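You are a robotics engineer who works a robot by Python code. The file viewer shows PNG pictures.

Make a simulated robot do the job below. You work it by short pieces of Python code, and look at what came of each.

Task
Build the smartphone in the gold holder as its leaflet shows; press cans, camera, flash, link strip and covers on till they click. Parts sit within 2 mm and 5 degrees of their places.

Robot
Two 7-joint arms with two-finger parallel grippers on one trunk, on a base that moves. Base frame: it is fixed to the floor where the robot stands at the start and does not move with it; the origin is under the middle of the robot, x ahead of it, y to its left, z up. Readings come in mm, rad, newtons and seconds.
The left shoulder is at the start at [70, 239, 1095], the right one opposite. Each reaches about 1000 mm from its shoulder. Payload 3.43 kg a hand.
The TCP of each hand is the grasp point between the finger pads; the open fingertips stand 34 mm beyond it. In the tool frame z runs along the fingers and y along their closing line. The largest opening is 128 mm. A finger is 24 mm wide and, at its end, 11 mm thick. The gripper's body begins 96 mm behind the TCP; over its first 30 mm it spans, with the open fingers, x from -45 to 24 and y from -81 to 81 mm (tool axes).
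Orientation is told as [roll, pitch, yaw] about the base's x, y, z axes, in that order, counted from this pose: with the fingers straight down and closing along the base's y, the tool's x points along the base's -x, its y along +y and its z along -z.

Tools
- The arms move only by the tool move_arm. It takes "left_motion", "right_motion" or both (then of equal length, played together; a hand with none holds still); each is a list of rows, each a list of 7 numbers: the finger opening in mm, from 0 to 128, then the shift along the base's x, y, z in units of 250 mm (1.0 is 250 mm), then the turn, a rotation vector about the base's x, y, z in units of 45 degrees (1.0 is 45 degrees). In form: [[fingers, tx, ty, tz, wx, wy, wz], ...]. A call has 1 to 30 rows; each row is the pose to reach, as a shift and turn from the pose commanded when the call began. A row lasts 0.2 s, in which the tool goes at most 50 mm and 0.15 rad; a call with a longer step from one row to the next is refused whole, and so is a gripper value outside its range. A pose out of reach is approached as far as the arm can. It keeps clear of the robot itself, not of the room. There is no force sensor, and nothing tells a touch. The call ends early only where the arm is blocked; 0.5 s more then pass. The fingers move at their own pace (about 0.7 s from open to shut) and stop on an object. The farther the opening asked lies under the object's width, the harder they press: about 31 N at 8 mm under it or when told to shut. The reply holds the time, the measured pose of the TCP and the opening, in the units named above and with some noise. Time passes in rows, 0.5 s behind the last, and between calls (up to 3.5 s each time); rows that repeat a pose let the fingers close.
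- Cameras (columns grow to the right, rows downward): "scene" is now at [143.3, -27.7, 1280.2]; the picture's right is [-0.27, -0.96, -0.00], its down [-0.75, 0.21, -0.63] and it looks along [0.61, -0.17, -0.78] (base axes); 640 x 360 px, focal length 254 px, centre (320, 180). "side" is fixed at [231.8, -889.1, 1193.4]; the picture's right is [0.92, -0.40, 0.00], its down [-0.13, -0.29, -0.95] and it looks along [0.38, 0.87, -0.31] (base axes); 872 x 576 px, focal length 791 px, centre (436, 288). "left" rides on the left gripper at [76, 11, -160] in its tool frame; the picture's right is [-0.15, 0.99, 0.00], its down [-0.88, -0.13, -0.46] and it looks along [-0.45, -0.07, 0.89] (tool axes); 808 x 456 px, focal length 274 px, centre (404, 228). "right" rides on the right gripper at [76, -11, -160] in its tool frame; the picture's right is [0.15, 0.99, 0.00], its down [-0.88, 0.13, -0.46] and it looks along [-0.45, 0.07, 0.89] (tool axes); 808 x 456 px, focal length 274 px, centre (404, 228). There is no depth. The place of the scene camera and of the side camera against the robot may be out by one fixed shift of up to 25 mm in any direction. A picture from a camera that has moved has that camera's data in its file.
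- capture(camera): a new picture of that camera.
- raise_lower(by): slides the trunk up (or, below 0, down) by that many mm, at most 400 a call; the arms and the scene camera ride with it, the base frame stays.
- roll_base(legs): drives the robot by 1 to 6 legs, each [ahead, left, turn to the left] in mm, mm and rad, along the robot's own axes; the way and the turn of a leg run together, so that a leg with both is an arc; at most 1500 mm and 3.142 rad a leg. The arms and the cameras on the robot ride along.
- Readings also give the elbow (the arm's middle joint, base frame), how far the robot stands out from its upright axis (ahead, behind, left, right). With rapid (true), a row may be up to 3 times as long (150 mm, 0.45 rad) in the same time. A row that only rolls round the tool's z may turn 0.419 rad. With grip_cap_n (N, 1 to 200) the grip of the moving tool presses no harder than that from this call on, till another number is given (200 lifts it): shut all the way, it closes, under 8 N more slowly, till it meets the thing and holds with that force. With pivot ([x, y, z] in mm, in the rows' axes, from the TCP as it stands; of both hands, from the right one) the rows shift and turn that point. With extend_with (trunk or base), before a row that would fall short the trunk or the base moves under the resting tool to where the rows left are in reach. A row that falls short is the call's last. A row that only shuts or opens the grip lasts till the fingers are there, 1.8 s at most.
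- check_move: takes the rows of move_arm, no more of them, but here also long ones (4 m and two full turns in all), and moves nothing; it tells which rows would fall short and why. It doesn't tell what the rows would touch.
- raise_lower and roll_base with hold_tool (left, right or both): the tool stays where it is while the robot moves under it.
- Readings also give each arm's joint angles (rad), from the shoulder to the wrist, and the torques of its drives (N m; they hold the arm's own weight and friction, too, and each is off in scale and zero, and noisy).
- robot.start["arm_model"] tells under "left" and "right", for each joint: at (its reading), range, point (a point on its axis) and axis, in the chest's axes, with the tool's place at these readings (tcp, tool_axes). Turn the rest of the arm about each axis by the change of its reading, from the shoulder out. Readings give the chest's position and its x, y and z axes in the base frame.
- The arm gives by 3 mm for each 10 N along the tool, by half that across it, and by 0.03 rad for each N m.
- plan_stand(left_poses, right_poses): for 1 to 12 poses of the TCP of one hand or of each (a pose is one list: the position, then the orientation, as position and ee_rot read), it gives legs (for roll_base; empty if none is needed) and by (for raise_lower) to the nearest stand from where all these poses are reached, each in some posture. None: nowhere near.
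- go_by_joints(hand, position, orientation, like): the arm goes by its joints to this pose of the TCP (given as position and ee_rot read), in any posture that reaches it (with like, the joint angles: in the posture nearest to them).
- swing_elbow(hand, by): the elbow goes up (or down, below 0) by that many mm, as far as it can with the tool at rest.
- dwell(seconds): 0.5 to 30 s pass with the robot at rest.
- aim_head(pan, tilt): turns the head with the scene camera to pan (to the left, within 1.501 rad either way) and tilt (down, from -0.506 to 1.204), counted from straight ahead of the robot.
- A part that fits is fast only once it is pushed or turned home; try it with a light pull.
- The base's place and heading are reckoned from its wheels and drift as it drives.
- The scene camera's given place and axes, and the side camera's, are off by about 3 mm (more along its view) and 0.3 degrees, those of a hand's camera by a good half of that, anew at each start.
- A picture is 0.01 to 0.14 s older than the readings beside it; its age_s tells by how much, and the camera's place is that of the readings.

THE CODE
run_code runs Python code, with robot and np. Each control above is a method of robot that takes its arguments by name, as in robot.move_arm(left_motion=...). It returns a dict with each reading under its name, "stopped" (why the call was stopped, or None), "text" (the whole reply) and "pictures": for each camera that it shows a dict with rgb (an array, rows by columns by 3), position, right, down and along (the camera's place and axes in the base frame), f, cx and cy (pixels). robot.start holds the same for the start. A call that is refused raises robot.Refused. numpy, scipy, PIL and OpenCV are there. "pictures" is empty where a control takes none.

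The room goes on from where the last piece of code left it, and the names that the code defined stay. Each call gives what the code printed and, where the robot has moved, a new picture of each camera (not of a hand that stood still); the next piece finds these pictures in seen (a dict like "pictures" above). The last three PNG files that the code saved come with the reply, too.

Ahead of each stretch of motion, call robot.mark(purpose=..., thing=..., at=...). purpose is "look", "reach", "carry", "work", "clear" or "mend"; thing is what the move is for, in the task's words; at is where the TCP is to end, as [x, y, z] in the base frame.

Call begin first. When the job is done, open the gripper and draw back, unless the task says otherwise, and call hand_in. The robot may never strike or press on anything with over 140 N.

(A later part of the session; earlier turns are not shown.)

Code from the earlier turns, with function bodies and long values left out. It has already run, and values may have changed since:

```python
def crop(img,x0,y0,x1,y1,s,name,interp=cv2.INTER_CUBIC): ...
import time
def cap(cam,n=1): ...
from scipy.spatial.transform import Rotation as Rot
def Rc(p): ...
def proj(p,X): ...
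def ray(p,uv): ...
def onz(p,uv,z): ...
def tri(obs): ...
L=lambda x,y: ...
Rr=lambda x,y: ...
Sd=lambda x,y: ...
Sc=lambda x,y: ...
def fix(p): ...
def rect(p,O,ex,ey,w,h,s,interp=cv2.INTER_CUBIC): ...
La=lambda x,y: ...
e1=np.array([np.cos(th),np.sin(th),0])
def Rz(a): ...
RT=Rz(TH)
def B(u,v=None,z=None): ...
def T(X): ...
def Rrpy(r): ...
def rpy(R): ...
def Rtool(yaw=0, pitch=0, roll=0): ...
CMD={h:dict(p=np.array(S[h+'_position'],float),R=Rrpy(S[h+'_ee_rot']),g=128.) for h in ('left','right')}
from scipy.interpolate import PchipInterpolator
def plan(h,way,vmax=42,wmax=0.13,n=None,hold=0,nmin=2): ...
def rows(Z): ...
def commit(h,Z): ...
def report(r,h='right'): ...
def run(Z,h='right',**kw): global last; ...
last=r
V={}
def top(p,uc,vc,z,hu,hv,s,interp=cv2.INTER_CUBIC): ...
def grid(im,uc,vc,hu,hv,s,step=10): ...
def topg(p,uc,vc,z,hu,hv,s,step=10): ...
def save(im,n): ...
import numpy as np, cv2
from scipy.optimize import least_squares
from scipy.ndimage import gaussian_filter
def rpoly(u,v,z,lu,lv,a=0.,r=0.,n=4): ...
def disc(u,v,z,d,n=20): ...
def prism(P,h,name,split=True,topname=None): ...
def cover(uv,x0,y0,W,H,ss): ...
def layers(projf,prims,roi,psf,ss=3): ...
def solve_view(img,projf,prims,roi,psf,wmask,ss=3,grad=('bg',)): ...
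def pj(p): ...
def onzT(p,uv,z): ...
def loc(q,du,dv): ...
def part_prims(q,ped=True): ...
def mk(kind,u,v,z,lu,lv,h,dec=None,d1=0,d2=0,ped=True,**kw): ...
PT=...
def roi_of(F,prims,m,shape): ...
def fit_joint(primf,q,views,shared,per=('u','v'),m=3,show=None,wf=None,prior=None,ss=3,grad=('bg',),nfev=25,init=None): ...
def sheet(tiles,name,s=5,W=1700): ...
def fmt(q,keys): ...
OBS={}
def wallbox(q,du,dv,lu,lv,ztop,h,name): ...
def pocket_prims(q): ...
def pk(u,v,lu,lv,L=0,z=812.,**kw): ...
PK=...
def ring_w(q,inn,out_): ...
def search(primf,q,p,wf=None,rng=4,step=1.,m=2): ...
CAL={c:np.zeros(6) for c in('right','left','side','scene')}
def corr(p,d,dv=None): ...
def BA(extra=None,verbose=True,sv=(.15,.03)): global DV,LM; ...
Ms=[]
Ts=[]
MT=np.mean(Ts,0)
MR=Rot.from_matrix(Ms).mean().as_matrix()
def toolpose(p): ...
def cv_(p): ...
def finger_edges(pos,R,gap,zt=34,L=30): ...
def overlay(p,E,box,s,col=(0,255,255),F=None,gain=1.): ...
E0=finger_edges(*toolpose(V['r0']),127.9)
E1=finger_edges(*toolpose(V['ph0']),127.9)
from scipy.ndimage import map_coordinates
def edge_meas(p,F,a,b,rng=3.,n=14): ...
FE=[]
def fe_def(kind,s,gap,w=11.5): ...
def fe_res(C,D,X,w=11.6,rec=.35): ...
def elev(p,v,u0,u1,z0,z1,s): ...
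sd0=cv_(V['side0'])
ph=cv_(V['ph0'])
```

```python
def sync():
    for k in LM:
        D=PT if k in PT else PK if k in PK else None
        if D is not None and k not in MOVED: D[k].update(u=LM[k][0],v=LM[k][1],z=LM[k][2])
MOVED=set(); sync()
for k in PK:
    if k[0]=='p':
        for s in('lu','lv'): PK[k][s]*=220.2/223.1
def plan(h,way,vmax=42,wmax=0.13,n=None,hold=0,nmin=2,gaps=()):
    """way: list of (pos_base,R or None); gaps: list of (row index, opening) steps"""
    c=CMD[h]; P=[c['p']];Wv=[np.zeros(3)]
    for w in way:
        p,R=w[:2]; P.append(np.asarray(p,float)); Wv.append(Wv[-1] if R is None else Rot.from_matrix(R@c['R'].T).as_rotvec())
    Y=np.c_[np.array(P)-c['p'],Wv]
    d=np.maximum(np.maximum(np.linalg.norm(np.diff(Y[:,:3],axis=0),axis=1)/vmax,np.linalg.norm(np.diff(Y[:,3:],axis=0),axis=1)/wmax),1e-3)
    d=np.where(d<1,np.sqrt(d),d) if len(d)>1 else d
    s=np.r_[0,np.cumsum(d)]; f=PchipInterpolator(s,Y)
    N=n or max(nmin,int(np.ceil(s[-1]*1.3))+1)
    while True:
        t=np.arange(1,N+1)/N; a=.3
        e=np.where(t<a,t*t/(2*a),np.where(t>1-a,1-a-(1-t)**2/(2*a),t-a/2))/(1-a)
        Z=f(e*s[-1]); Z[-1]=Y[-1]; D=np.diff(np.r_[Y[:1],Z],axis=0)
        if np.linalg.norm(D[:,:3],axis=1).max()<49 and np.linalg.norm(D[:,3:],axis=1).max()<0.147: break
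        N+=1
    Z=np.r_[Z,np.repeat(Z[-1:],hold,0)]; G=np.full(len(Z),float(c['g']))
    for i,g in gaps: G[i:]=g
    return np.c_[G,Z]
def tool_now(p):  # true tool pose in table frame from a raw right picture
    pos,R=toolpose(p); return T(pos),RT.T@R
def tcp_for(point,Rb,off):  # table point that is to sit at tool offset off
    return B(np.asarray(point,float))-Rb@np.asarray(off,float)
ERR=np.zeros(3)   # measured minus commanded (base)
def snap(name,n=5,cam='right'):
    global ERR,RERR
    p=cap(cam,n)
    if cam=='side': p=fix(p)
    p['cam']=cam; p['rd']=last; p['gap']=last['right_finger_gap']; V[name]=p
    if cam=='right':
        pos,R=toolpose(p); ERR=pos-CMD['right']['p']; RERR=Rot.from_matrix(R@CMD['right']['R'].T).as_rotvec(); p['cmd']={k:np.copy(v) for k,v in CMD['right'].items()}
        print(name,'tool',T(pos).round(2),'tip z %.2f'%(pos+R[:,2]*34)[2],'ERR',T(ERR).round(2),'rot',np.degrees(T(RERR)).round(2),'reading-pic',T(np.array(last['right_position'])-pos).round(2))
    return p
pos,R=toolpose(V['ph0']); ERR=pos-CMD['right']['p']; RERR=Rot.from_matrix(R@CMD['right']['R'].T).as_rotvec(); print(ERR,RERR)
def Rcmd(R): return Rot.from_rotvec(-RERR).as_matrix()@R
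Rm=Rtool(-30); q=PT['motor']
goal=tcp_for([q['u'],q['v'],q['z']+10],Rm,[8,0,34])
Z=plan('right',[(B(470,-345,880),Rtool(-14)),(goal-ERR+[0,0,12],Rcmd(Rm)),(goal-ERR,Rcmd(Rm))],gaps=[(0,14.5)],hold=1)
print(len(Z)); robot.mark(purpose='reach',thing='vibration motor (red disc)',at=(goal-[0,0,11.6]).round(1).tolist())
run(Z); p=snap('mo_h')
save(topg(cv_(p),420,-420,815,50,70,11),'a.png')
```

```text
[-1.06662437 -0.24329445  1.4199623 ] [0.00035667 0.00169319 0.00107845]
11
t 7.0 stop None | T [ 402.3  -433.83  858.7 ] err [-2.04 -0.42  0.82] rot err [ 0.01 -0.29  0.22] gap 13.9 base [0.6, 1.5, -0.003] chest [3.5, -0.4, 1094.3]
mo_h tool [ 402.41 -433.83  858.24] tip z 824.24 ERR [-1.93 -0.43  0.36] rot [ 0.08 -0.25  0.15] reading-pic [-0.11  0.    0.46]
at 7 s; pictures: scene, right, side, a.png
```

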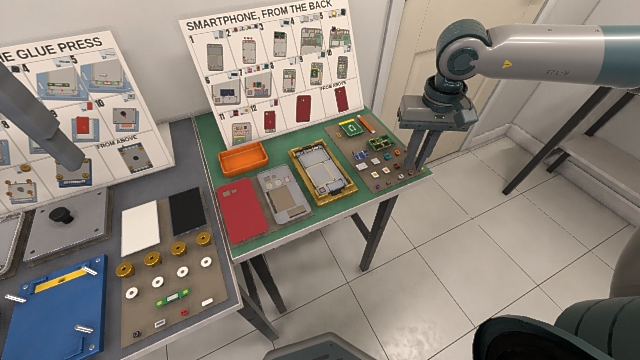

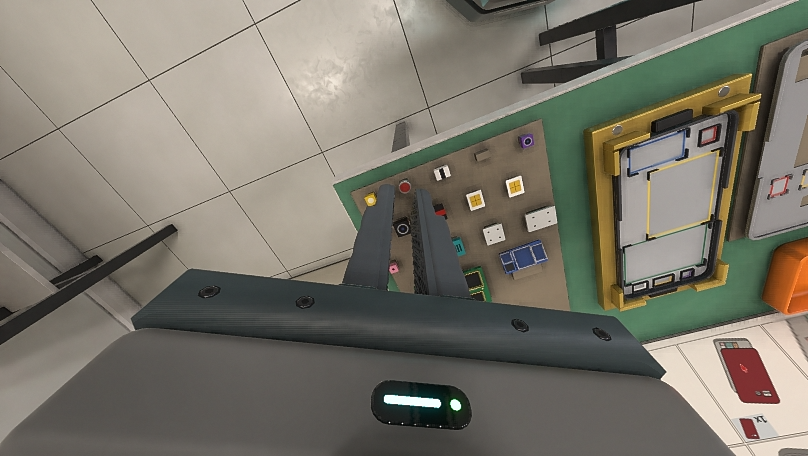

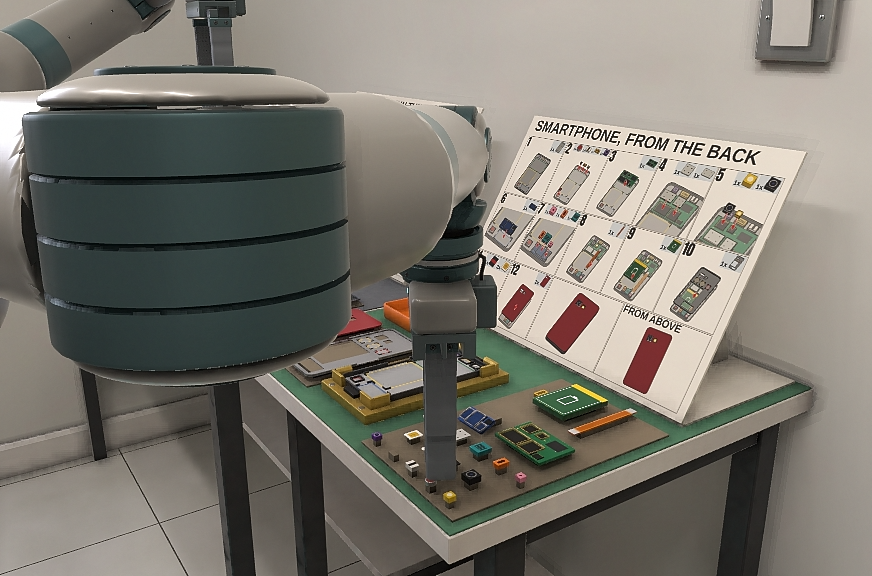

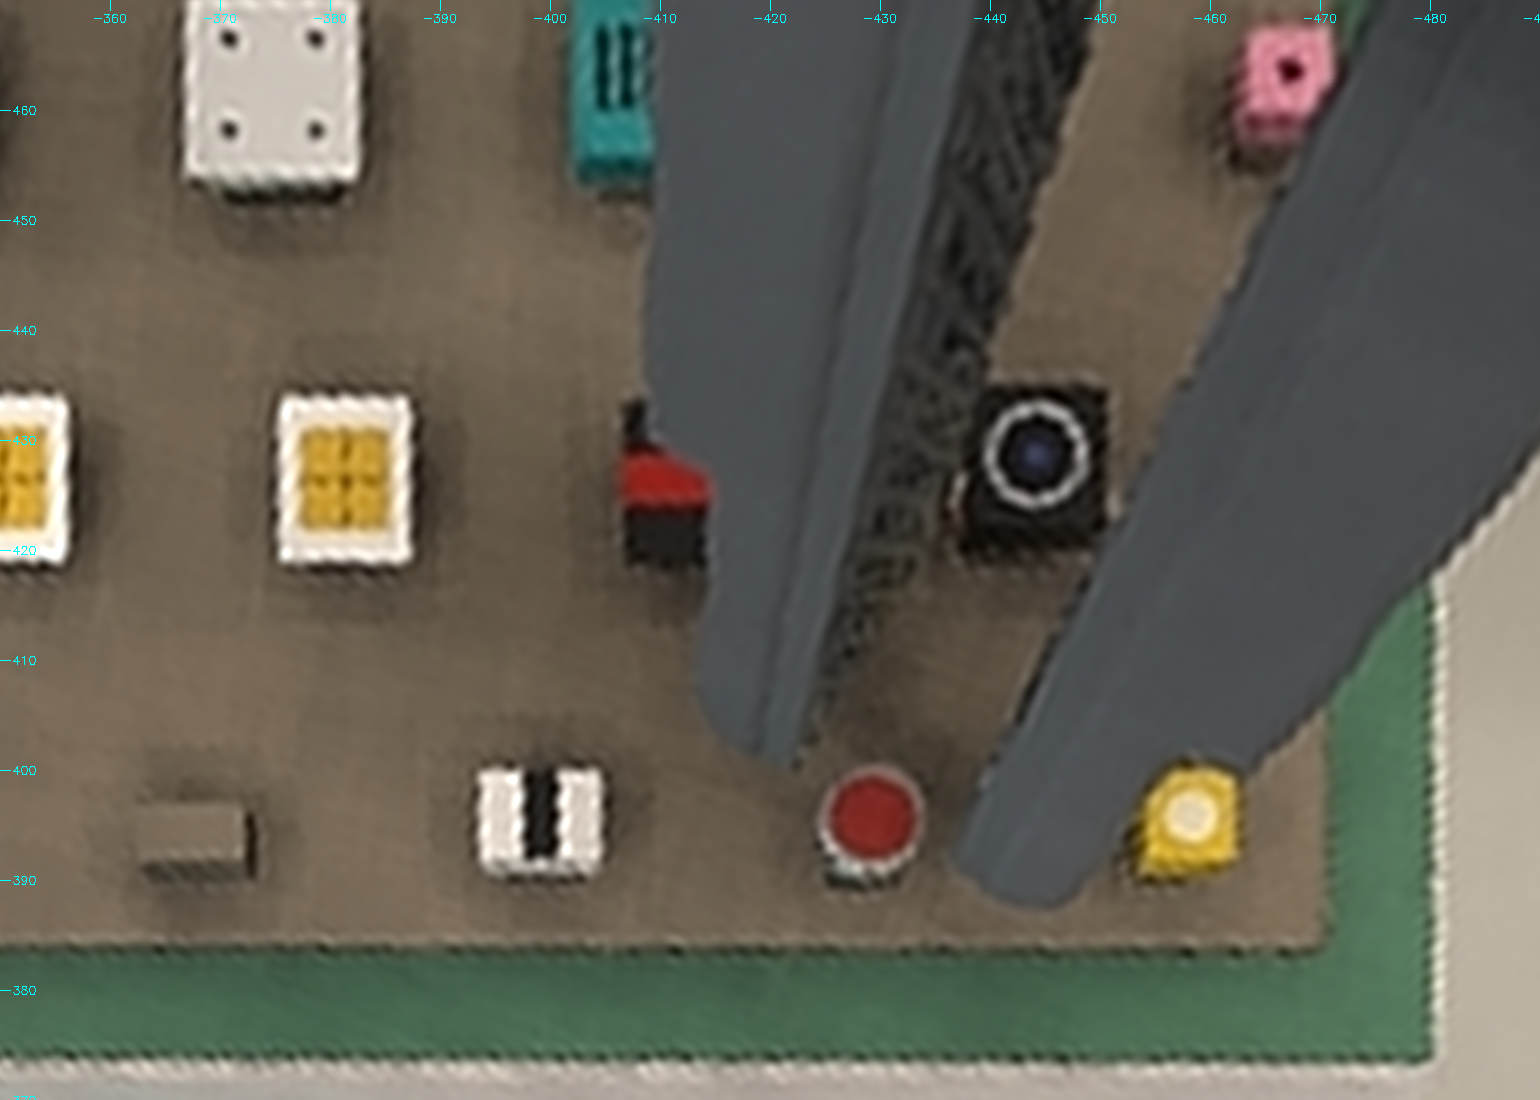

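```python
def occl(p,gap=None,dil=1.5,tv=None):
    gap=p['gap'] if gap is None else gap
    pos,R=toolpose(tv or p); F=pj(cv_(p)); H,W=p['rgb'].shape[:2]; M=np.zeros((H*2,W*2),np.uint8)
    bx=[(-12,12,s*gap/2,s*(gap/2+t),z0,z1) for s in(-1,1) for t,z0,z1 in[(11,-5,34),(16,-45,-3),(22,-96,-40)]]+[(-45,26,-85,85,-128,-95)]
    for x0,x1,y0,y1,z0,z1 in bx:
        P=np.array([[x,y,z] for x in(x0,x1) for y in(y0,y1) for z in(z0,z1)],float)
        uv=F(T(pos+P@R.T)); cv2.fillConvexPoly(M,cv2.convexHull(np.round((uv*2-.5)*8).astype(np.int32)),255,cv2.LINE_8,3)
    if p['cam']=='right': M[2*345:]=255
    k=int(round(dil*2))*2+1
    if k>1: M=cv2.dilate(M,cv2.getStructuringElement(cv2.MORPH_ELLIPSE,(k,k)))
    return 1-cv2.resize(M,(W,H),interpolation=cv2.INTER_AREA)/255.
def cvv(p,dil=1.5):
    q=cv_(p) if p['cam']!='right' else corr(p,CAL['right'],p.get('dv'))
    q['free']=occl(p,dil=dil) if p['cam']=='right' else np.ones(p['rgb'].shape[:2]); return q
def wfree(p,r): return p['free'][r[1]:r[3],r[0]:r[2]].copy()
def near_w(primf,q,m=2):
    def wf(p,r):
        _,M=layers(pj(p),[('a',pp[1]) for pp in primf(q)],r,(0.3,0,1),2); k=2*m+1
        return cv2.dilate((M[1]>.3).astype(np.uint8),cv2.getStructuringElement(cv2.MORPH_ELLIPSE,(k,k)))*wfree(p,r)
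    return wf
def visible(p,primf,q):
    F=pj(p); P=np.concatenate([x[1] for x in primf(q)]); c=(P-T(p['position']))@(RT.T@Rc(p))
    if c[:,2].min()<20: return 0
    uv=F(P); H,W=p['rgb'].shape[:2]
    if uv.min()<4 or uv[:,0].max()>W-4 or uv[:,1].max()>H-4: return 0
    return p['free'][uv[:,1].astype(int),uv[:,0].astype(int)].mean()
GONE=set()
def observe(name,keys=None,show=None,minvis=.99):
    p=cvv(V[name]); out={}
    for k in (keys or list(PT)+list(PK)):
        if k in GONE or k in MOVED: continue
        isP=k in PT; q=(PT if isP else PK)[k]; f=part_prims if isP else pocket_prims
        if visible(p,f,q)<minvis: continue
        wf=near_w(f,q,2) if isP else (lambda pp,r,q=q:ring_w(q,4,2.0)(pp,r)*wfree(pp,r))
        o,e=fit_joint(f,q,[p],[],wf=wf,m=3,nfev=10,show=show); a=o[0]
        OBS.setdefault(k,{})[name]=pj(p)([a['u'],a['v'],a['z']]); out[k]=(round(float(a['u']-q['u']),2),round(float(a['v']-q['v']),2))
    print(out); return out
tiles=[]; observe('mo_h',show=tiles); sheet(tiles,'a.png',4)
V['side2']=fix(cap('side',5)); V['side2']['cam']='side'
def add_fe(v,tv,gap,lst):
    pos,R=toolpose(V[tv]); F=pj(cv_(V[v]))
    for kind,s in lst:
        a,b=fe_def(kind,s,gap+.7); m=edge_meas(V[v],F,T(pos+R@np.array(a)),T(pos+R@np.array(b)),rng=2.)
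        print(v,kind,s,'off %.2f sd %.2f n %d'%(m[4],m[2],m[3]),m[1].round(2)); FE.append((v,tv,kind,s,gap,m[0],m[1]))
n0=len(FE); add_fe('mo_h','mo_h',13.9,[('tip',1),('ntip',-1),('ntip',1),('near',-1)])
BA(fe_res); print((fe_res(CAL,None,None)*.35).round(2))
E=finger_edges(*toolpose(V['mo_h']),13.9)
save(np.hstack([overlay(V['mo_h'],E,(372,172,440,230),14,gain=1.5),overlay(V['side2'],E,(415,450,465,508),14,gain=1.5)]),'b.png')
```

```text
{'motor': (-0.18, 0.28), 'sensor': (-0.52, 0.03), 'fcam': (-0.44, -0.24), 'sim1': (-0.75, -0.05), 'sim2': (-0.77, -0.29), 'can1': (-0.95, -0.1), 'can2': (-1.05, -0.48), 'p_motor': (-0.75, -0.56), 'p_sub': (-0.83, -0.83), 'p_bat': (-1.15, -1.14), 'p_main': (0.08, 0.35), 'p_fcam': (-1.24, -0.71), 'p_ear': (-1.43, -0.35), 'p_sensor': (-0.25, 0.54), 'm_sd': (-1.02, -1.02)}
mo_h tip 1 off 0.08 sd 0.27 n 4 [0.99 0.17]
mo_h ntip -1 off -0.15 sd 0.21 n 11 [ 0.14 -0.99]
mo_h ntip 1 off 0.11 sd 0.21 n 10 [-0.14  0.99]
mo_h near -1 off 0.80 sd 0.18 n 10 [-1.   -0.09]
right [0.74 0.12 0.06 0.11 0.11 0.28] +- [0.21 0.25 0.29 0.06 0.05 0.05]
left [ 0.39  0.14 -0.31 -0.09 -0.14  0.11] +- [0.97 1.14 0.77 0.14 0.12 0.07]
side [-0.36 -4.46 -1.32 -0.07 -0.05  0.22] +- [0.46 0.79 0.99 0.07 0.04 0.07]
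l0 n 23 rms px 0.12 [ 0.  0. -0. -0. -0.  0.] []
mo_h n 15 rms px 0.22 [ 0.05  0.06 -0.18  0.01  0.01  0.01] [('p_sensor', [-0.6, -0.2])]
ph0 n 16 rms px 0.10 [ 0.02 -0.03  0.02 -0.    0.01 -0.  ] []
r0 n 16 rms px 0.05 [-0.05  0.03  0.02 -0.01 -0.02 -0.  ] []
side0 n 19 rms px 0.14 [0. 0. 0. 0. 0. 0.] []
flash [ 395.67 -458.22  815.56] [0.28 0.26 0.44]
motor [ 396.2  -429.05  814.94] [0.25 0.21 0.48]
sensor [ 395.97 -398.93  815.08] [0.22 0.2  0.41]
fcam [ 396.27 -334.79  815.12] [0.22 0.22 0.43]
cam [ 428.16 -444.03  816.52] [0.29 0.25 0.43]
sd [ 428.42 -412.05  811.42] [0.28 0.26 0.43]
sim1 [ 428.38 -380.76  811.55] [0.24 0.2  0.42]
sim2 [ 428.45 -348.91  811.51] [0.21 0.18 0.39]
mic [ 463.82 -467.69  815.19] [0.27 0.23 0.4 ]
usb [ 463.96 -440.07  815.2 ] [0.26 0.22 0.39]
spk [ 464.12 -409.16  815.16] [0.24 0.21 0.39]
can1 [ 464.24 -374.27  812.48] [0.23 0.18 0.38]
can2 [ 464.6  -334.42  812.23] [0.22 0.18 0.4 ]
p_motor [ 439.65 -214.2   814.96] [0.21 0.22 0.44]
p_sub [ 439.47 -248.36  814.82] [0.21 0.21 0.44]
p_bat [ 484.67 -229.63  814.85] [0.24 0.23 0.45]
p_main [ 539.27 -239.63  815.07] [0.35 0.26 0.46]
p_fcam [ 568.4  -219.99  814.86] [0.33 0.25 0.45]
p_ear [ 568.44 -239.86  814.86] [0.33 0.24 0.44]
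p_sensor [ 568.48 -259.7   815.06] [0.35 0.26 0.46]
m_sim2 [ 505.96 -110.92  811.67] [0.32 0.42 0.65]
m_sim1 [ 506.01 -132.78  811.48] [0.31 0.37 0.63]
m_sd [ 505.84 -154.71  811.32] [0.29 0.32 0.54]
[-0.03  0.44  0.15 -0.07 -0.14 -0.29  0.39  0.12 -0.08 -0.08 -0.08 -0.2
  0.28 -0.18 -0.58  0.18 -0.58  0.18 -0.07  0.08  0.65]
at 7 s; pictures: a.png, b.png
```

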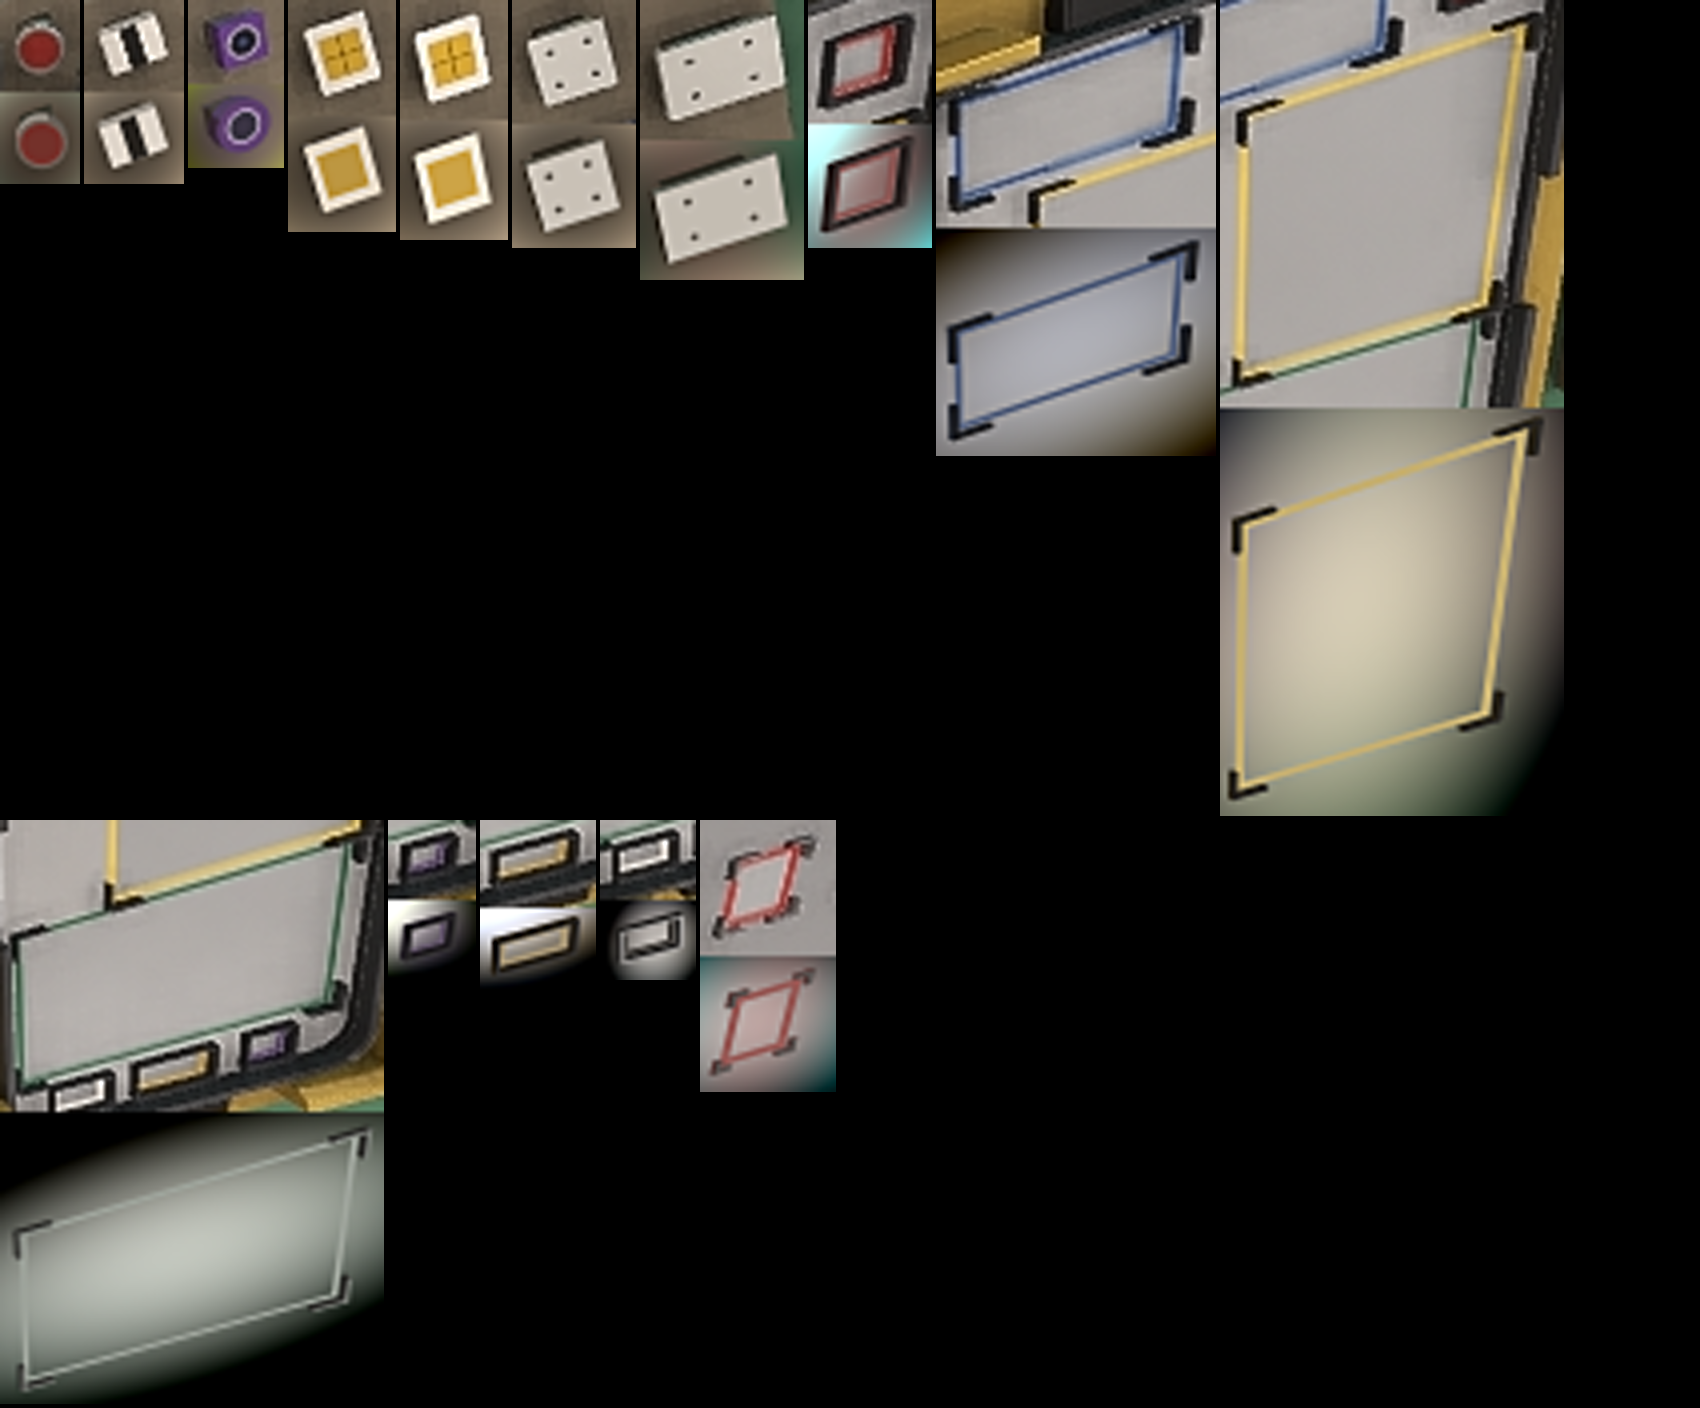

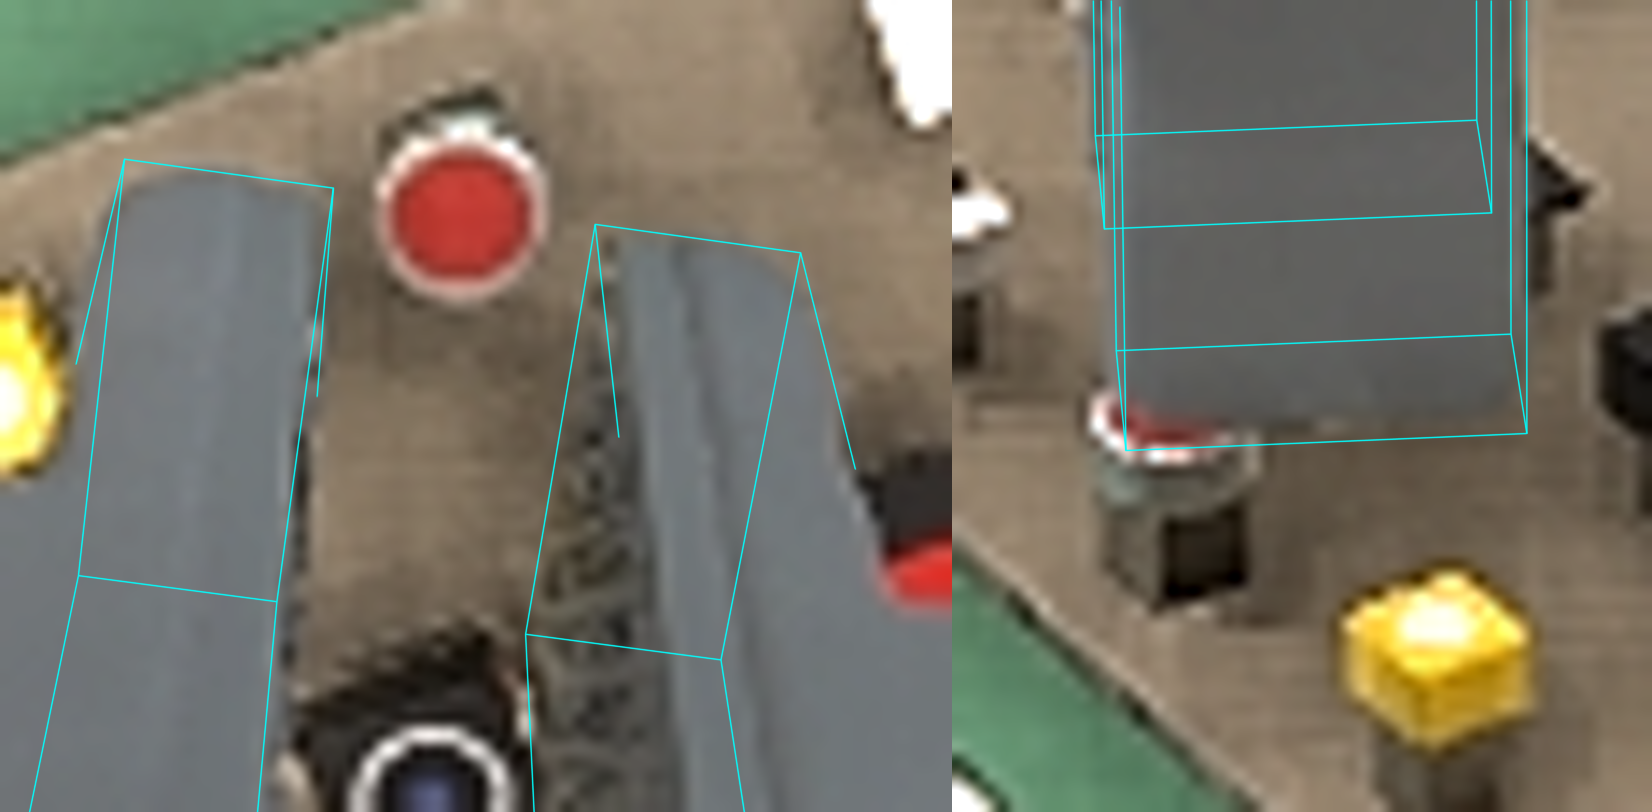

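```python
PHU,PHV=500.3,-239.8
def static_occ(q):
    out=[];z=q['z']
    for s in(-1,1):
        out+=wallbox(q,s*75.6,0,2,66,z+4.5,6.5,'o')
        for s2 in(-1,1):
            out+=wallbox(q,s2*44,s*37.4,58,2,z+4.5,6.5,'o')+wallbox(q,s2*80.3,s*32.5,6,24,z+9.7,11.5,'o')+wallbox(q,s2*71,s*42,24,6,z+9.7,11.5,'o')
            out+=prism(rpoly(*loc(q,s2*73.3,s*35.1),z+4.5,2.5,11,q['a']+45*s*s2),6.5,'o')
        out+=wallbox(q,0,s*37.4,32,2,z+1.3,3,'o')
    return out
FK=['motor','sub','bat','main','fcam','ear','sensor']
FL=dict(u=PHU,v=PHV,z=814.9,a=0.,c=.35,t=.85,lw=1.2,lwb=1.7,L=6.9,wh=1.8,whb=1.8)
for k in FK:
    q=PK['p_'+k]; FL.update({k+'_u':LM['p_'+k][0]-PHU,k+'_v':LM['p_'+k][1]-PHV,k+'_lu':q['lu'],k+'_lv':q['lv']})
FL.update(fcam_lu=8.,fcam_lv=8.,ear_lu=8.,sensor_lu=8.,sensor_lv=11.,ear_lv=15.)
def pocket_of(F_,k):
    u,v=loc(F_,F_[k+'_u'],F_[k+'_v']); big=k in('sub','bat','main')
    return dict(u=u,v=v,z=F_['z'],a=F_['a'],lu=F_[k+'_lu'],lv=F_[k+'_lv'],lw=F_['lwb'] if k=='bat' else F_['lw'],c=F_['c'],t=F_['t'],wh=F_['whb'] if big else F_['wh'],L=F_['L'] if big else 0)
def floor_prims(q):
    a=[];b=[];c=[]
    for k in FK:
        for pr in pocket_prims(pocket_of(q,k)):
            if pr[0]=='line': a.append(('l_'+k,pr[1]))
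            elif pr[0]=='bg': a.append(pr)
            elif pr[0]=='w_s': b.append(pr)
            else: c.append(pr)
    return a+b+c
EXTRA_OCC=[]
def floor_w(p,r):
    q=FL;F=pj(p)
    pr=[('a',rpoly(q['u'],q['v'],q['z'],149,72.5,q['a'],7))]+[('bg',)+x[1:] for x in static_occ(q)+EXTRA_OCC]
    _,M=layers(F,pr,r,(0.2,0,1),2); w=cv2.erode((M[1]>.9).astype(np.uint8),np.ones((2,2) if p['cam']=='side' else (3,3),np.uint8))
    _,M=layers(F,[('a',x[1]) if x[0]!='bg' else x for x in floor_prims(q)],r,(0.2,0,1),2)
    return w*cv2.dilate((M[1]>.2).astype(np.uint8),np.ones((7,7),np.uint8))*wfree(p,r)
t0=time.time();tiles=[]
vs=['ph0','mo_h','side0','l0']; V['ph0']['gap']=127.8;V['r0']['gap']=127.8
sh=['c','t','lw','lwb','L','wh','whb']+[k+s for k in FK for s in('_lu','_lv')]+[k+s for k in FK if k!='main' for s in('_u','_v')]
ini=[{},dict(u=PHU-.2,v=PHV-.3),{},{}]
o,e=fit_joint(floor_prims,FL,[cvv(V[v]) for v in vs],sh,per=('u','v','a'),wf=floor_w,show=tiles,nfev=8,init=ini,ss=3)
print(time.time()-t0,e); print(fmt(o[0],sh)); print([fmt(a,'uva') for a in o]); sheet(tiles,'a.png',3.5)
FLo=o
```

```text
154.099027633667 7.6920633099958895
c=0.32 t=0.79 lw=1.28 lwb=1.52 L=6.84 wh=2.01 whb=2.15 motor_lu=10.12 motor_lv=10.20 sub_lu=20.11 sub_lv=38.02 bat_lu=61.88 bat_lv=48.11 main_lu=43.95 main_lv=65.86 fcam_lu=7.95 fcam_lv=8.11 ear_lu=8.05 ear_lv=15.14 sensor_lu=8.59 sensor_lv=11.21 motor_u=-60.33 motor_v=25.20 sub_u=-60.37 sub_v=-8.64 bat_u=-15.62 bat_v=10.27 fcam_u=68.10 fcam_v=20.14 ear_u=68.12 ear_v=0.28 sensor_u=68.43 sensor_v=-19.66
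['u=500.01 v=-239.91 a=-0.26', 'u=499.47 v=-240.66 a=-0.31', 'u=499.61 v=-240.60 a=-0.46', 'u=499.90 v=-239.47 a=-0.29']
at 7 s; pictures: a.png
```

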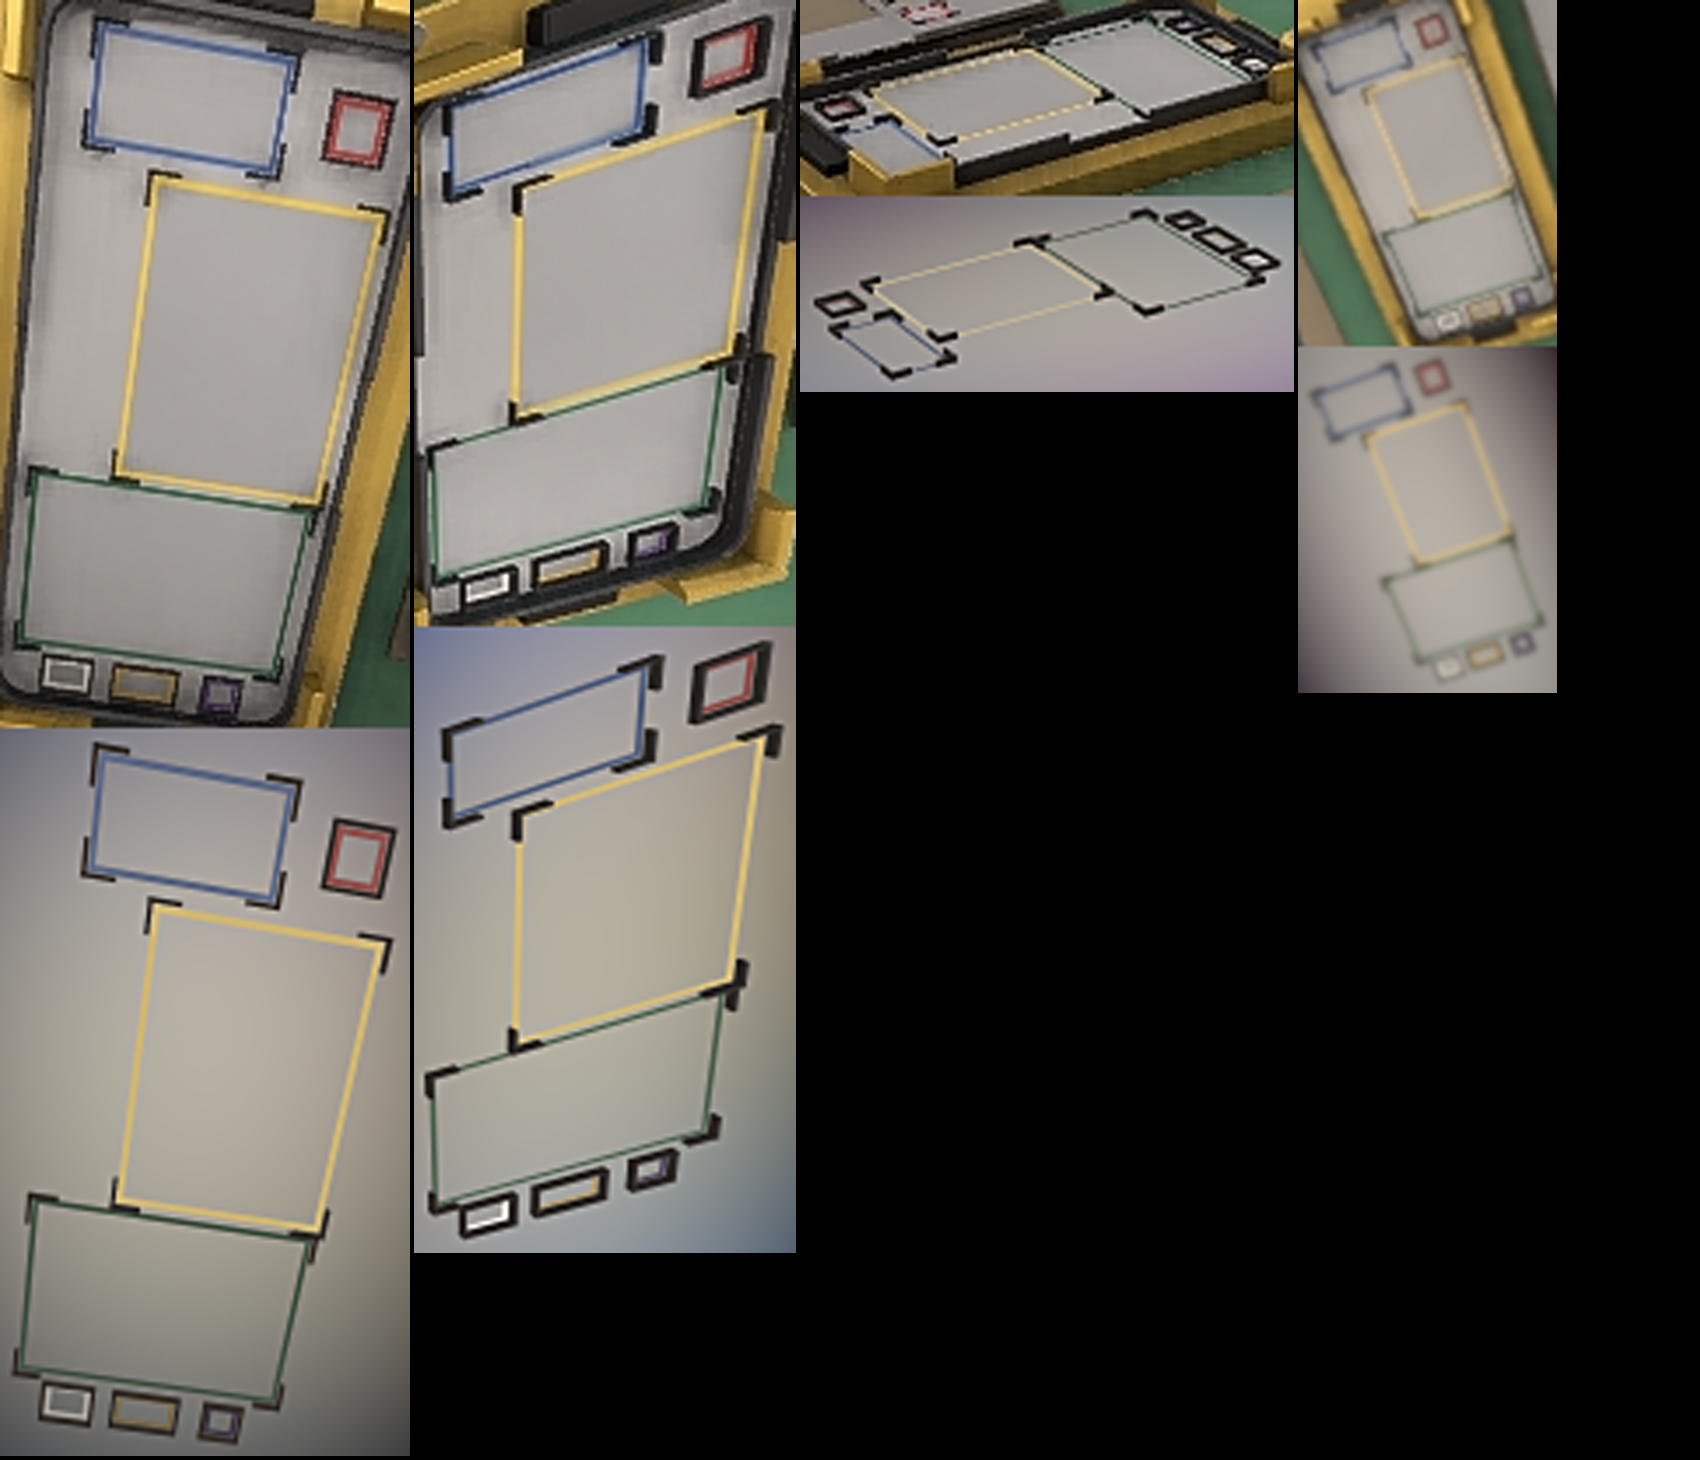

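```python
FL.update({k:FLo[0][k] for k in sh}); FL.update(u=500.0,v=-239.9,a=-.28,c=.37,t=.8,wh=2.05,whb=2.05,motor_lu=10.05,motor_lv=10.05,sub_lu=20.05,sub_lv=38,bat_lu=62,bat_lv=48,main_lu=44,main_lv=66,fcam_lu=8,fcam_lv=8,ear_lu=8,ear_lv=15,sensor_lu=8,sensor_lv=11,sensor_u=68.12)
def pocket_fit(p,k,F_,show=None):
    q=pocket_of(F_,k)
    wf=lambda pp,r: ring_w(q,4,2.0)(pp,r)*floor_mask(pp,r)*wfree(pp,r)
    def prim(qq):
        pr=pocket_prims(qq)
        if k in('bat','main'):
            o=[(('l2' if x[0]=='line' else x[0]),)+x[1:] for x in pocket_prims(dict(pocket_of(F_,'main' if k=='bat' else 'bat'),u=qq['u']-q['u']+pocket_of(F_,'main' if k=='bat' else 'bat')['u'],v=qq['v']-q['v']+pocket_of(F_,'main' if k=='bat' else 'bat')['v']))]
            pr=o[:2]+pr[:2]+o[2:]+pr[2:]
        return pr
    o,e=fit_joint(prim,q,[p],[],wf=wf,m=3,nfev=6,show=show); return o[0]
def floor_mask(p,r):
    q=FL;F=pj(p)
    pr=[('a',rpoly(q['u'],q['v'],q['z'],149,72.5,q['a'],7))]+[('bg',)+x[1:] for x in static_occ(q)+EXTRA_OCC]
    _,M=layers(F,pr,r,(0.2,0,1),2); return cv2.erode((M[1]>.9).astype(np.uint8),np.ones((3,3),np.uint8))
for v,o_ in zip(vs,FLo):
    p=cvv(V[v]); F_=dict(FL,u=o_['u'],v=o_['v'],a=o_['a']); line=[]
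    for k in FK:
        if v not in OBS['p_'+k]: continue
        a=pocket_fit(p,k,F_); q=pocket_of(F_,k); OBS['p_'+k][v]=pj(p)([a['u'],a['v'],a['z']]); line.append((k,round(float(a['u']-q['u']),2),round(float(a['v']-q['v']),2)))
    print(v,line)
p=cvv(V['r0'])
for k in('motor','sub'):
    a=pocket_fit(p,k,FL); OBS['p_'+k]['r0']=pj(p)([a['u'],a['v'],a['z']])
sync(); PT['fcam'].update(kind='box',lu=8.,lv=8.,d1=6.,d2=4.8); tiles=[]
for k,q in PT.items():
    vs2=list(OBS[k]); P_=[cvv(V[v]) for v in vs2]; sh2=['lu','h','pu','pv','ph','d1']+(['lv'] if q['kind']=='box' else [])+(['d2'] if q['dec']!='disc' else [])+(['a'] if q['kind']=='box' else [])
    ini=[dict(zip('uv',onzT(p,OBS[k][v],q['z'])[:2])) for v,p in zip(vs2,P_)]
    o,e=fit_joint(part_prims,q,P_,sh2,init=ini,nfev=8,m=3,wf=near_w(part_prims,q,2))
    print(k,fmt(o[0],sh2),'rms %.1f'%e); PT[k].update({s:o[0][s] for s in sh2})
    OBS[k]={v:pj(p)([a['u'],a['v'],a['z']]) for v,p,a in zip(vs2,P_,o)}
BA(fe_res); print((fe_res(CAL,None,None)*.35).round(2)); sync()
```

```text
ph0 [('motor', -0.1, 0.06), ('sub', -0.12, -0.01), ('bat', 0.09, -0.01), ('main', 0.12, 0.02), ('fcam', 0.3, 0.03), ('ear', 0.02, -0.04), ('sensor', 0.21, -0.04)]
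mo_h [('motor', 0.13, -0.05), ('sub', 0.15, 0.0), ('bat', 0.02, 0.02), ('main', -0.16, -0.09), ('fcam', -0.08, -0.01), ('ear', -0.18, -0.04), ('sensor', -0.2, 0.06)]
side0 [('motor', -0.13, 0.17), ('bat', -0.04, -0.09), ('ear', 0.2, -0.13)]
l0 [('motor', -0.09, -0.05), ('sub', -0.28, -0.19), ('bat', 0.22, -0.31), ('main', 0.4, -0.22), ('fcam', 0.27, -0.14), ('ear', 0.19, -0.14), ('sensor', 0.76, -0.32)]
flash lu=8.26 h=4.76 pu=5.57 pv=5.38 ph=7.14 d1=4.75 lv=8.22 a=0.16 rms 6.8
motor lu=9.59 h=3.98 pu=6.92 pv=6.70 ph=7.40 d1=8.16 rms 9.0
sensor lu=8.08 h=4.40 pu=5.49 pv=7.26 ph=7.04 d1=8.03 lv=11.06 d2=3.21 a=-0.26 rms 7.0
fcam lu=7.61 h=4.21 pu=5.66 pv=5.40 ph=7.05 d1=5.83 lv=7.74 d2=4.64 a=-2.04 rms 6.1
cam lu=12.65 h=5.93 pu=9.16 pv=8.85 ph=7.01 d1=9.27 lv=12.06 d2=7.72 a=-0.69 rms 6.7
sd lu=14.38 h=0.87 pu=10.36 pv=7.35 ph=7.05 d1=4.85 lv=10.31 d2=11.08 a=-1.02 rms 5.3
sim1 lu=15.16 h=0.84 pu=10.14 pv=8.39 ph=7.02 d1=9.54 lv=12.21 d2=8.36 a=-0.14 rms 8.9
sim2 lu=15.18 h=0.79 pu=10.16 pv=8.28 ph=7.08 d1=9.54 lv=12.12 d2=8.36 a=-0.27 rms 10.4
mic lu=7.41 h=4.48 pu=5.24 pv=5.01 ph=7.04 d1=2.31 lv=7.65 a=-0.52 rms 8.5
usb lu=12.95 h=4.50 pu=9.24 pv=5.48 ph=6.97 d1=8.07 lv=8.19 d2=3.16 a=-0.51 rms 6.9
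spk lu=15.91 h=4.54 pu=10.91 pv=9.61 ph=6.99 d1=8.01 lv=14.05 d2=2.13 a=-0.24 rms 6.2
can1 lu=17.12 h=1.95 pu=11.50 pv=11.06 ph=6.84 d1=4.24 lv=16.09 d2=4.00 a=-0.37 rms 6.3
can2 lu=17.14 h=1.98 pu=11.69 pv=16.73 ph=6.77 d1=4.23 lv=24.11 d2=5.99 a=-0.39 rms 6.7
right [ 0.68 -0.16  0.05  0.03  0.13  0.26] +- [0.21 0.24 0.29 0.06 0.05 0.05]
left [ 0.28  0.22 -0.11 -0.08 -0.13  0.1 ] +- [0.96 1.13 0.76 0.14 0.12 0.07]
side [-0.28 -4.28 -1.46 -0.05 -0.05  0.2 ] +- [0.46 0.76 0.99 0.06 0.04 0.07]
l0 n 23 rms px 0.12 [ 0.  0. -0. -0. -0.  0.] []
mo_h n 15 rms px 0.05 [ 0.03  0.11 -0.27 -0.01  0.02  0.01] []
ph0 n 16 rms px 0.03 [ 0.04 -0.    0.04 -0.    0.02 -0.  ] []
r0 n 16 rms px 0.06 [-0.05 -0.03  0.04  0.01 -0.03 -0.  ] []
side0 n 19 rms px 0.11 [0. 0. 0. 0. 0. 0.] []
flash [ 395.78 -458.24  815.52] [0.27 0.26 0.44]
motor [ 396.12 -429.15  814.93] [0.24 0.21 0.44]
sensor [ 396.08 -398.95  815.05] [0.22 0.2  0.41]
fcam [ 396.32 -334.78  814.99] [0.22 0.22 0.42]
cam [ 428.28 -444.02  816.5 ] [0.29 0.26 0.43]
sd [ 428.52 -412.03  811.42] [0.28 0.25 0.43]
sim1 [ 428.44 -380.74  811.53] [0.24 0.2  0.42]
sim2 [ 428.63 -348.84  811.48] [0.21 0.18 0.38]
mic [ 464.   -467.63  815.11] [0.27 0.23 0.4 ]
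usb [ 464.12 -440.01  815.12] [0.26 0.22 0.39]
spk [ 464.28 -409.12  815.08] [0.24 0.21 0.38]
can1 [ 464.39 -374.21  812.47] [0.23 0.18 0.38]
can2 [ 464.58 -334.33  812.44] [0.22 0.18 0.38]
p_motor [ 439.75 -214.31  814.46] [0.22 0.22 0.42]
p_sub [ 439.54 -248.26  814.46] [0.21 0.2  0.41]
p_bat [ 484.59 -229.44  814.46] [0.23 0.22 0.42]
p_main [ 539.31 -239.79  814.43] [0.29 0.22 0.42]
p_fcam [ 568.73 -219.85  814.46] [0.32 0.25 0.43]
p_ear [ 568.5  -239.83  814.45] [0.32 0.24 0.42]
p_sensor [ 568.53 -259.77  814.46] [0.32 0.23 0.42]
m_sim2 [ 505.95 -110.95  811.74] [0.32 0.42 0.62]
m_sim1 [ 506.01 -132.81  811.55] [0.3  0.37 0.6 ]
m_sd [ 505.8  -154.74  811.51] [0.28 0.31 0.52]
[-0.03  0.43  0.15 -0.11 -0.18 -0.29  0.38  0.12 -0.12 -0.12 -0.11 -0.22
  0.26 -0.15 -0.51  0.19 -0.55  0.17 -0.08  0.08  0.67]
at 7 s; pictures: none, as the robot has not moved
```

```python
SV=(.25,.06)
BA(fe_res,verbose=False,sv=SV); sync()
def sync_floor():
    d=np.mean([LM['p_'+k]-np.r_[loc(FL,FL[k+'_u'],FL[k+'_v']),FL['z']] for k in FK],0); FL['u']+=d[0];FL['v']+=d[1];FL['z']+=d[2]
    for k in FK: PK['p_'+k]=dict(pocket_of(FL,k),u=LM['p_'+k][0],v=LM['p_'+k][1],z=LM['p_'+k][2])
sync_floor(); print(fmt(FL,'uvza'),LM['motor'])
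for v in DV: V[v]['dv']=DV[v]
def truetool(p):
    return toolpose(corr(p,p.get('dv',np.zeros(6))))
def upd(name):
    global ERR,RERR
    p=V[name]; pos,R=truetool(p); ERR=pos-p['cmd']['p']; RERR=Rot.from_matrix(R@p['cmd']['R'].T).as_rotvec()
    print(name,'true tool',T(pos).round(2),'tip',T(pos+R[:,2]*34).round(2),'ERR',T(ERR).round(2),'rot',np.degrees(T(RERR)).round(2),'dv',p.get('dv',np.zeros(6)).round(2))
def localize(name,keys=None):
    p=V[name]; ks=[k for k in OBS if name in OBS[k] and k in LM and (keys is None or k in keys)]
    X=np.array([LM[k] for k in ks]); uv=np.array([OBS[k][name] for k in ks])
    def res(d): return np.r_[((pj(corr(p,CAL['right'],d))(X)-uv)/.15).ravel(),d/([SV[0]]*3+[SV[1]]*3)]
    s=least_squares(res,np.zeros(6),loss='soft_l1',f_scale=1.5); p['dv']=s.x; e=s.fun[:-6].reshape(-1,2)*.15
    bad=[k for k,x in zip(ks,e) if np.abs(x).max()>.5]
    print('loc n',len(ks),'rms %.2f'%np.sqrt((e**2).mean()),'bad',bad)
    for k in bad: del OBS[k][name]
    if bad: return localize(name,keys)
    upd(name)
upd('mo_h')
q=PT['motor']; goal=tcp_for([q['u'],q['v'],q['z']],Rm,[8,0,34-1.8])
Z=plan('right',[(goal-ERR,Rcmd(Rm))],n=3,hold=1); print(Z[-1].round(3))
run(Z); p=snap('mo_d')
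observe('mo_d',[k for k in PT]); localize('mo_d')
pos,R=truetool(p); print('motor in tool',(B(LM['motor'])-pos)@R)
V['side3']=fix(cap('side',4)); V['side3']['cam']='side'
E=finger_edges(pos,R,13.9)
save(np.hstack([overlay(p,E,(372,172,440,230),14,gain=1.5,F=pj(cvv(p))),overlay(V['side3'],E,(415,455,465,513),14,gain=1.5)]),'b.png')
```

```text
right [ 0.72 -0.23  0.09  0.02  0.12  0.24] +- [0.27 0.3  0.29 0.08 0.07 0.07]
left [ 0.27  0.17 -0.1  -0.08 -0.11  0.08] +- [0.99 1.16 0.82 0.14 0.12 0.09]
side [-0.17 -4.18 -1.51 -0.04 -0.06  0.17] +- [0.5  0.8  1.15 0.07 0.04 0.08]
l0 n 23 rms px 0.11 [ 0.01  0.   -0.   -0.01 -0.01  0.01] []
mo_h n 15 rms px 0.04 [ 0.04  0.2  -0.41 -0.02  0.03  0.01] []
ph0 n 16 rms px 0.03 [ 0.05  0.02 -0.   -0.01  0.03 -0.01] []
r0 n 16 rms px 0.06 [-0.03 -0.02  0.02 -0.   -0.02 -0.  ] []
side0 n 19 rms px 0.11 [0. 0. 0. 0. 0. 0.] []
u=500.30 v=-239.73 z=814.52 a=-0.28 [ 396.21934564 -429.15163481  814.93478322]
mo_h true tool [ 402.5  -433.73  858.72] tip [ 402.72 -433.69  824.72] ERR [-1.84 -0.32  0.84] rot [ 0.1  -0.28  0.15] dv [ 0.04  0.2  -0.41 -0.02  0.03  0.01]
[ 1.4500e+01  5.3600e-01  6.7600e-01 -1.1589e+01 -2.0000e-03  6.0000e-03
 -2.0000e-03]
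t 8.0 stop None | T [ 403.17 -431.75  847.2 ] err [-1.81  1.09  0.91] rot err [-0.18  0.15 -0.26] gap 13.9 base [0.6, 1.5, -0.003] chest [3.6, -0.4, 1094.3]
mo_d tool [ 403.55 -432.01  848.59] tip z 814.59 ERR [-1.44  0.83  2.3 ] rot [-0.11  0.01 -0.15] reading-pic [-0.37  0.26 -1.39]
{'sensor': (-0.23, -0.4), 'fcam': (-0.22, -0.2), 'sim1': (-0.09, -0.3), 'sim2': (-0.15, -0.21), 'can1': (-0.04, -0.22), 'can2': (-0.07, -0.13)}
loc n 6 rms 0.07 bad []
mo_d true tool [ 403.77 -431.74  848.35] tip [ 403.6  -431.85  814.35] ERR [-1.22  1.09  2.06] rot [-0.09  0.   -0.17] dv [0.29 0.01 0.26 0.01 0.01 0.02]
motor in tool [ 7.73248229 -1.39851925 33.44521156]
at 8 s; pictures: scene, right, side, b.png
```

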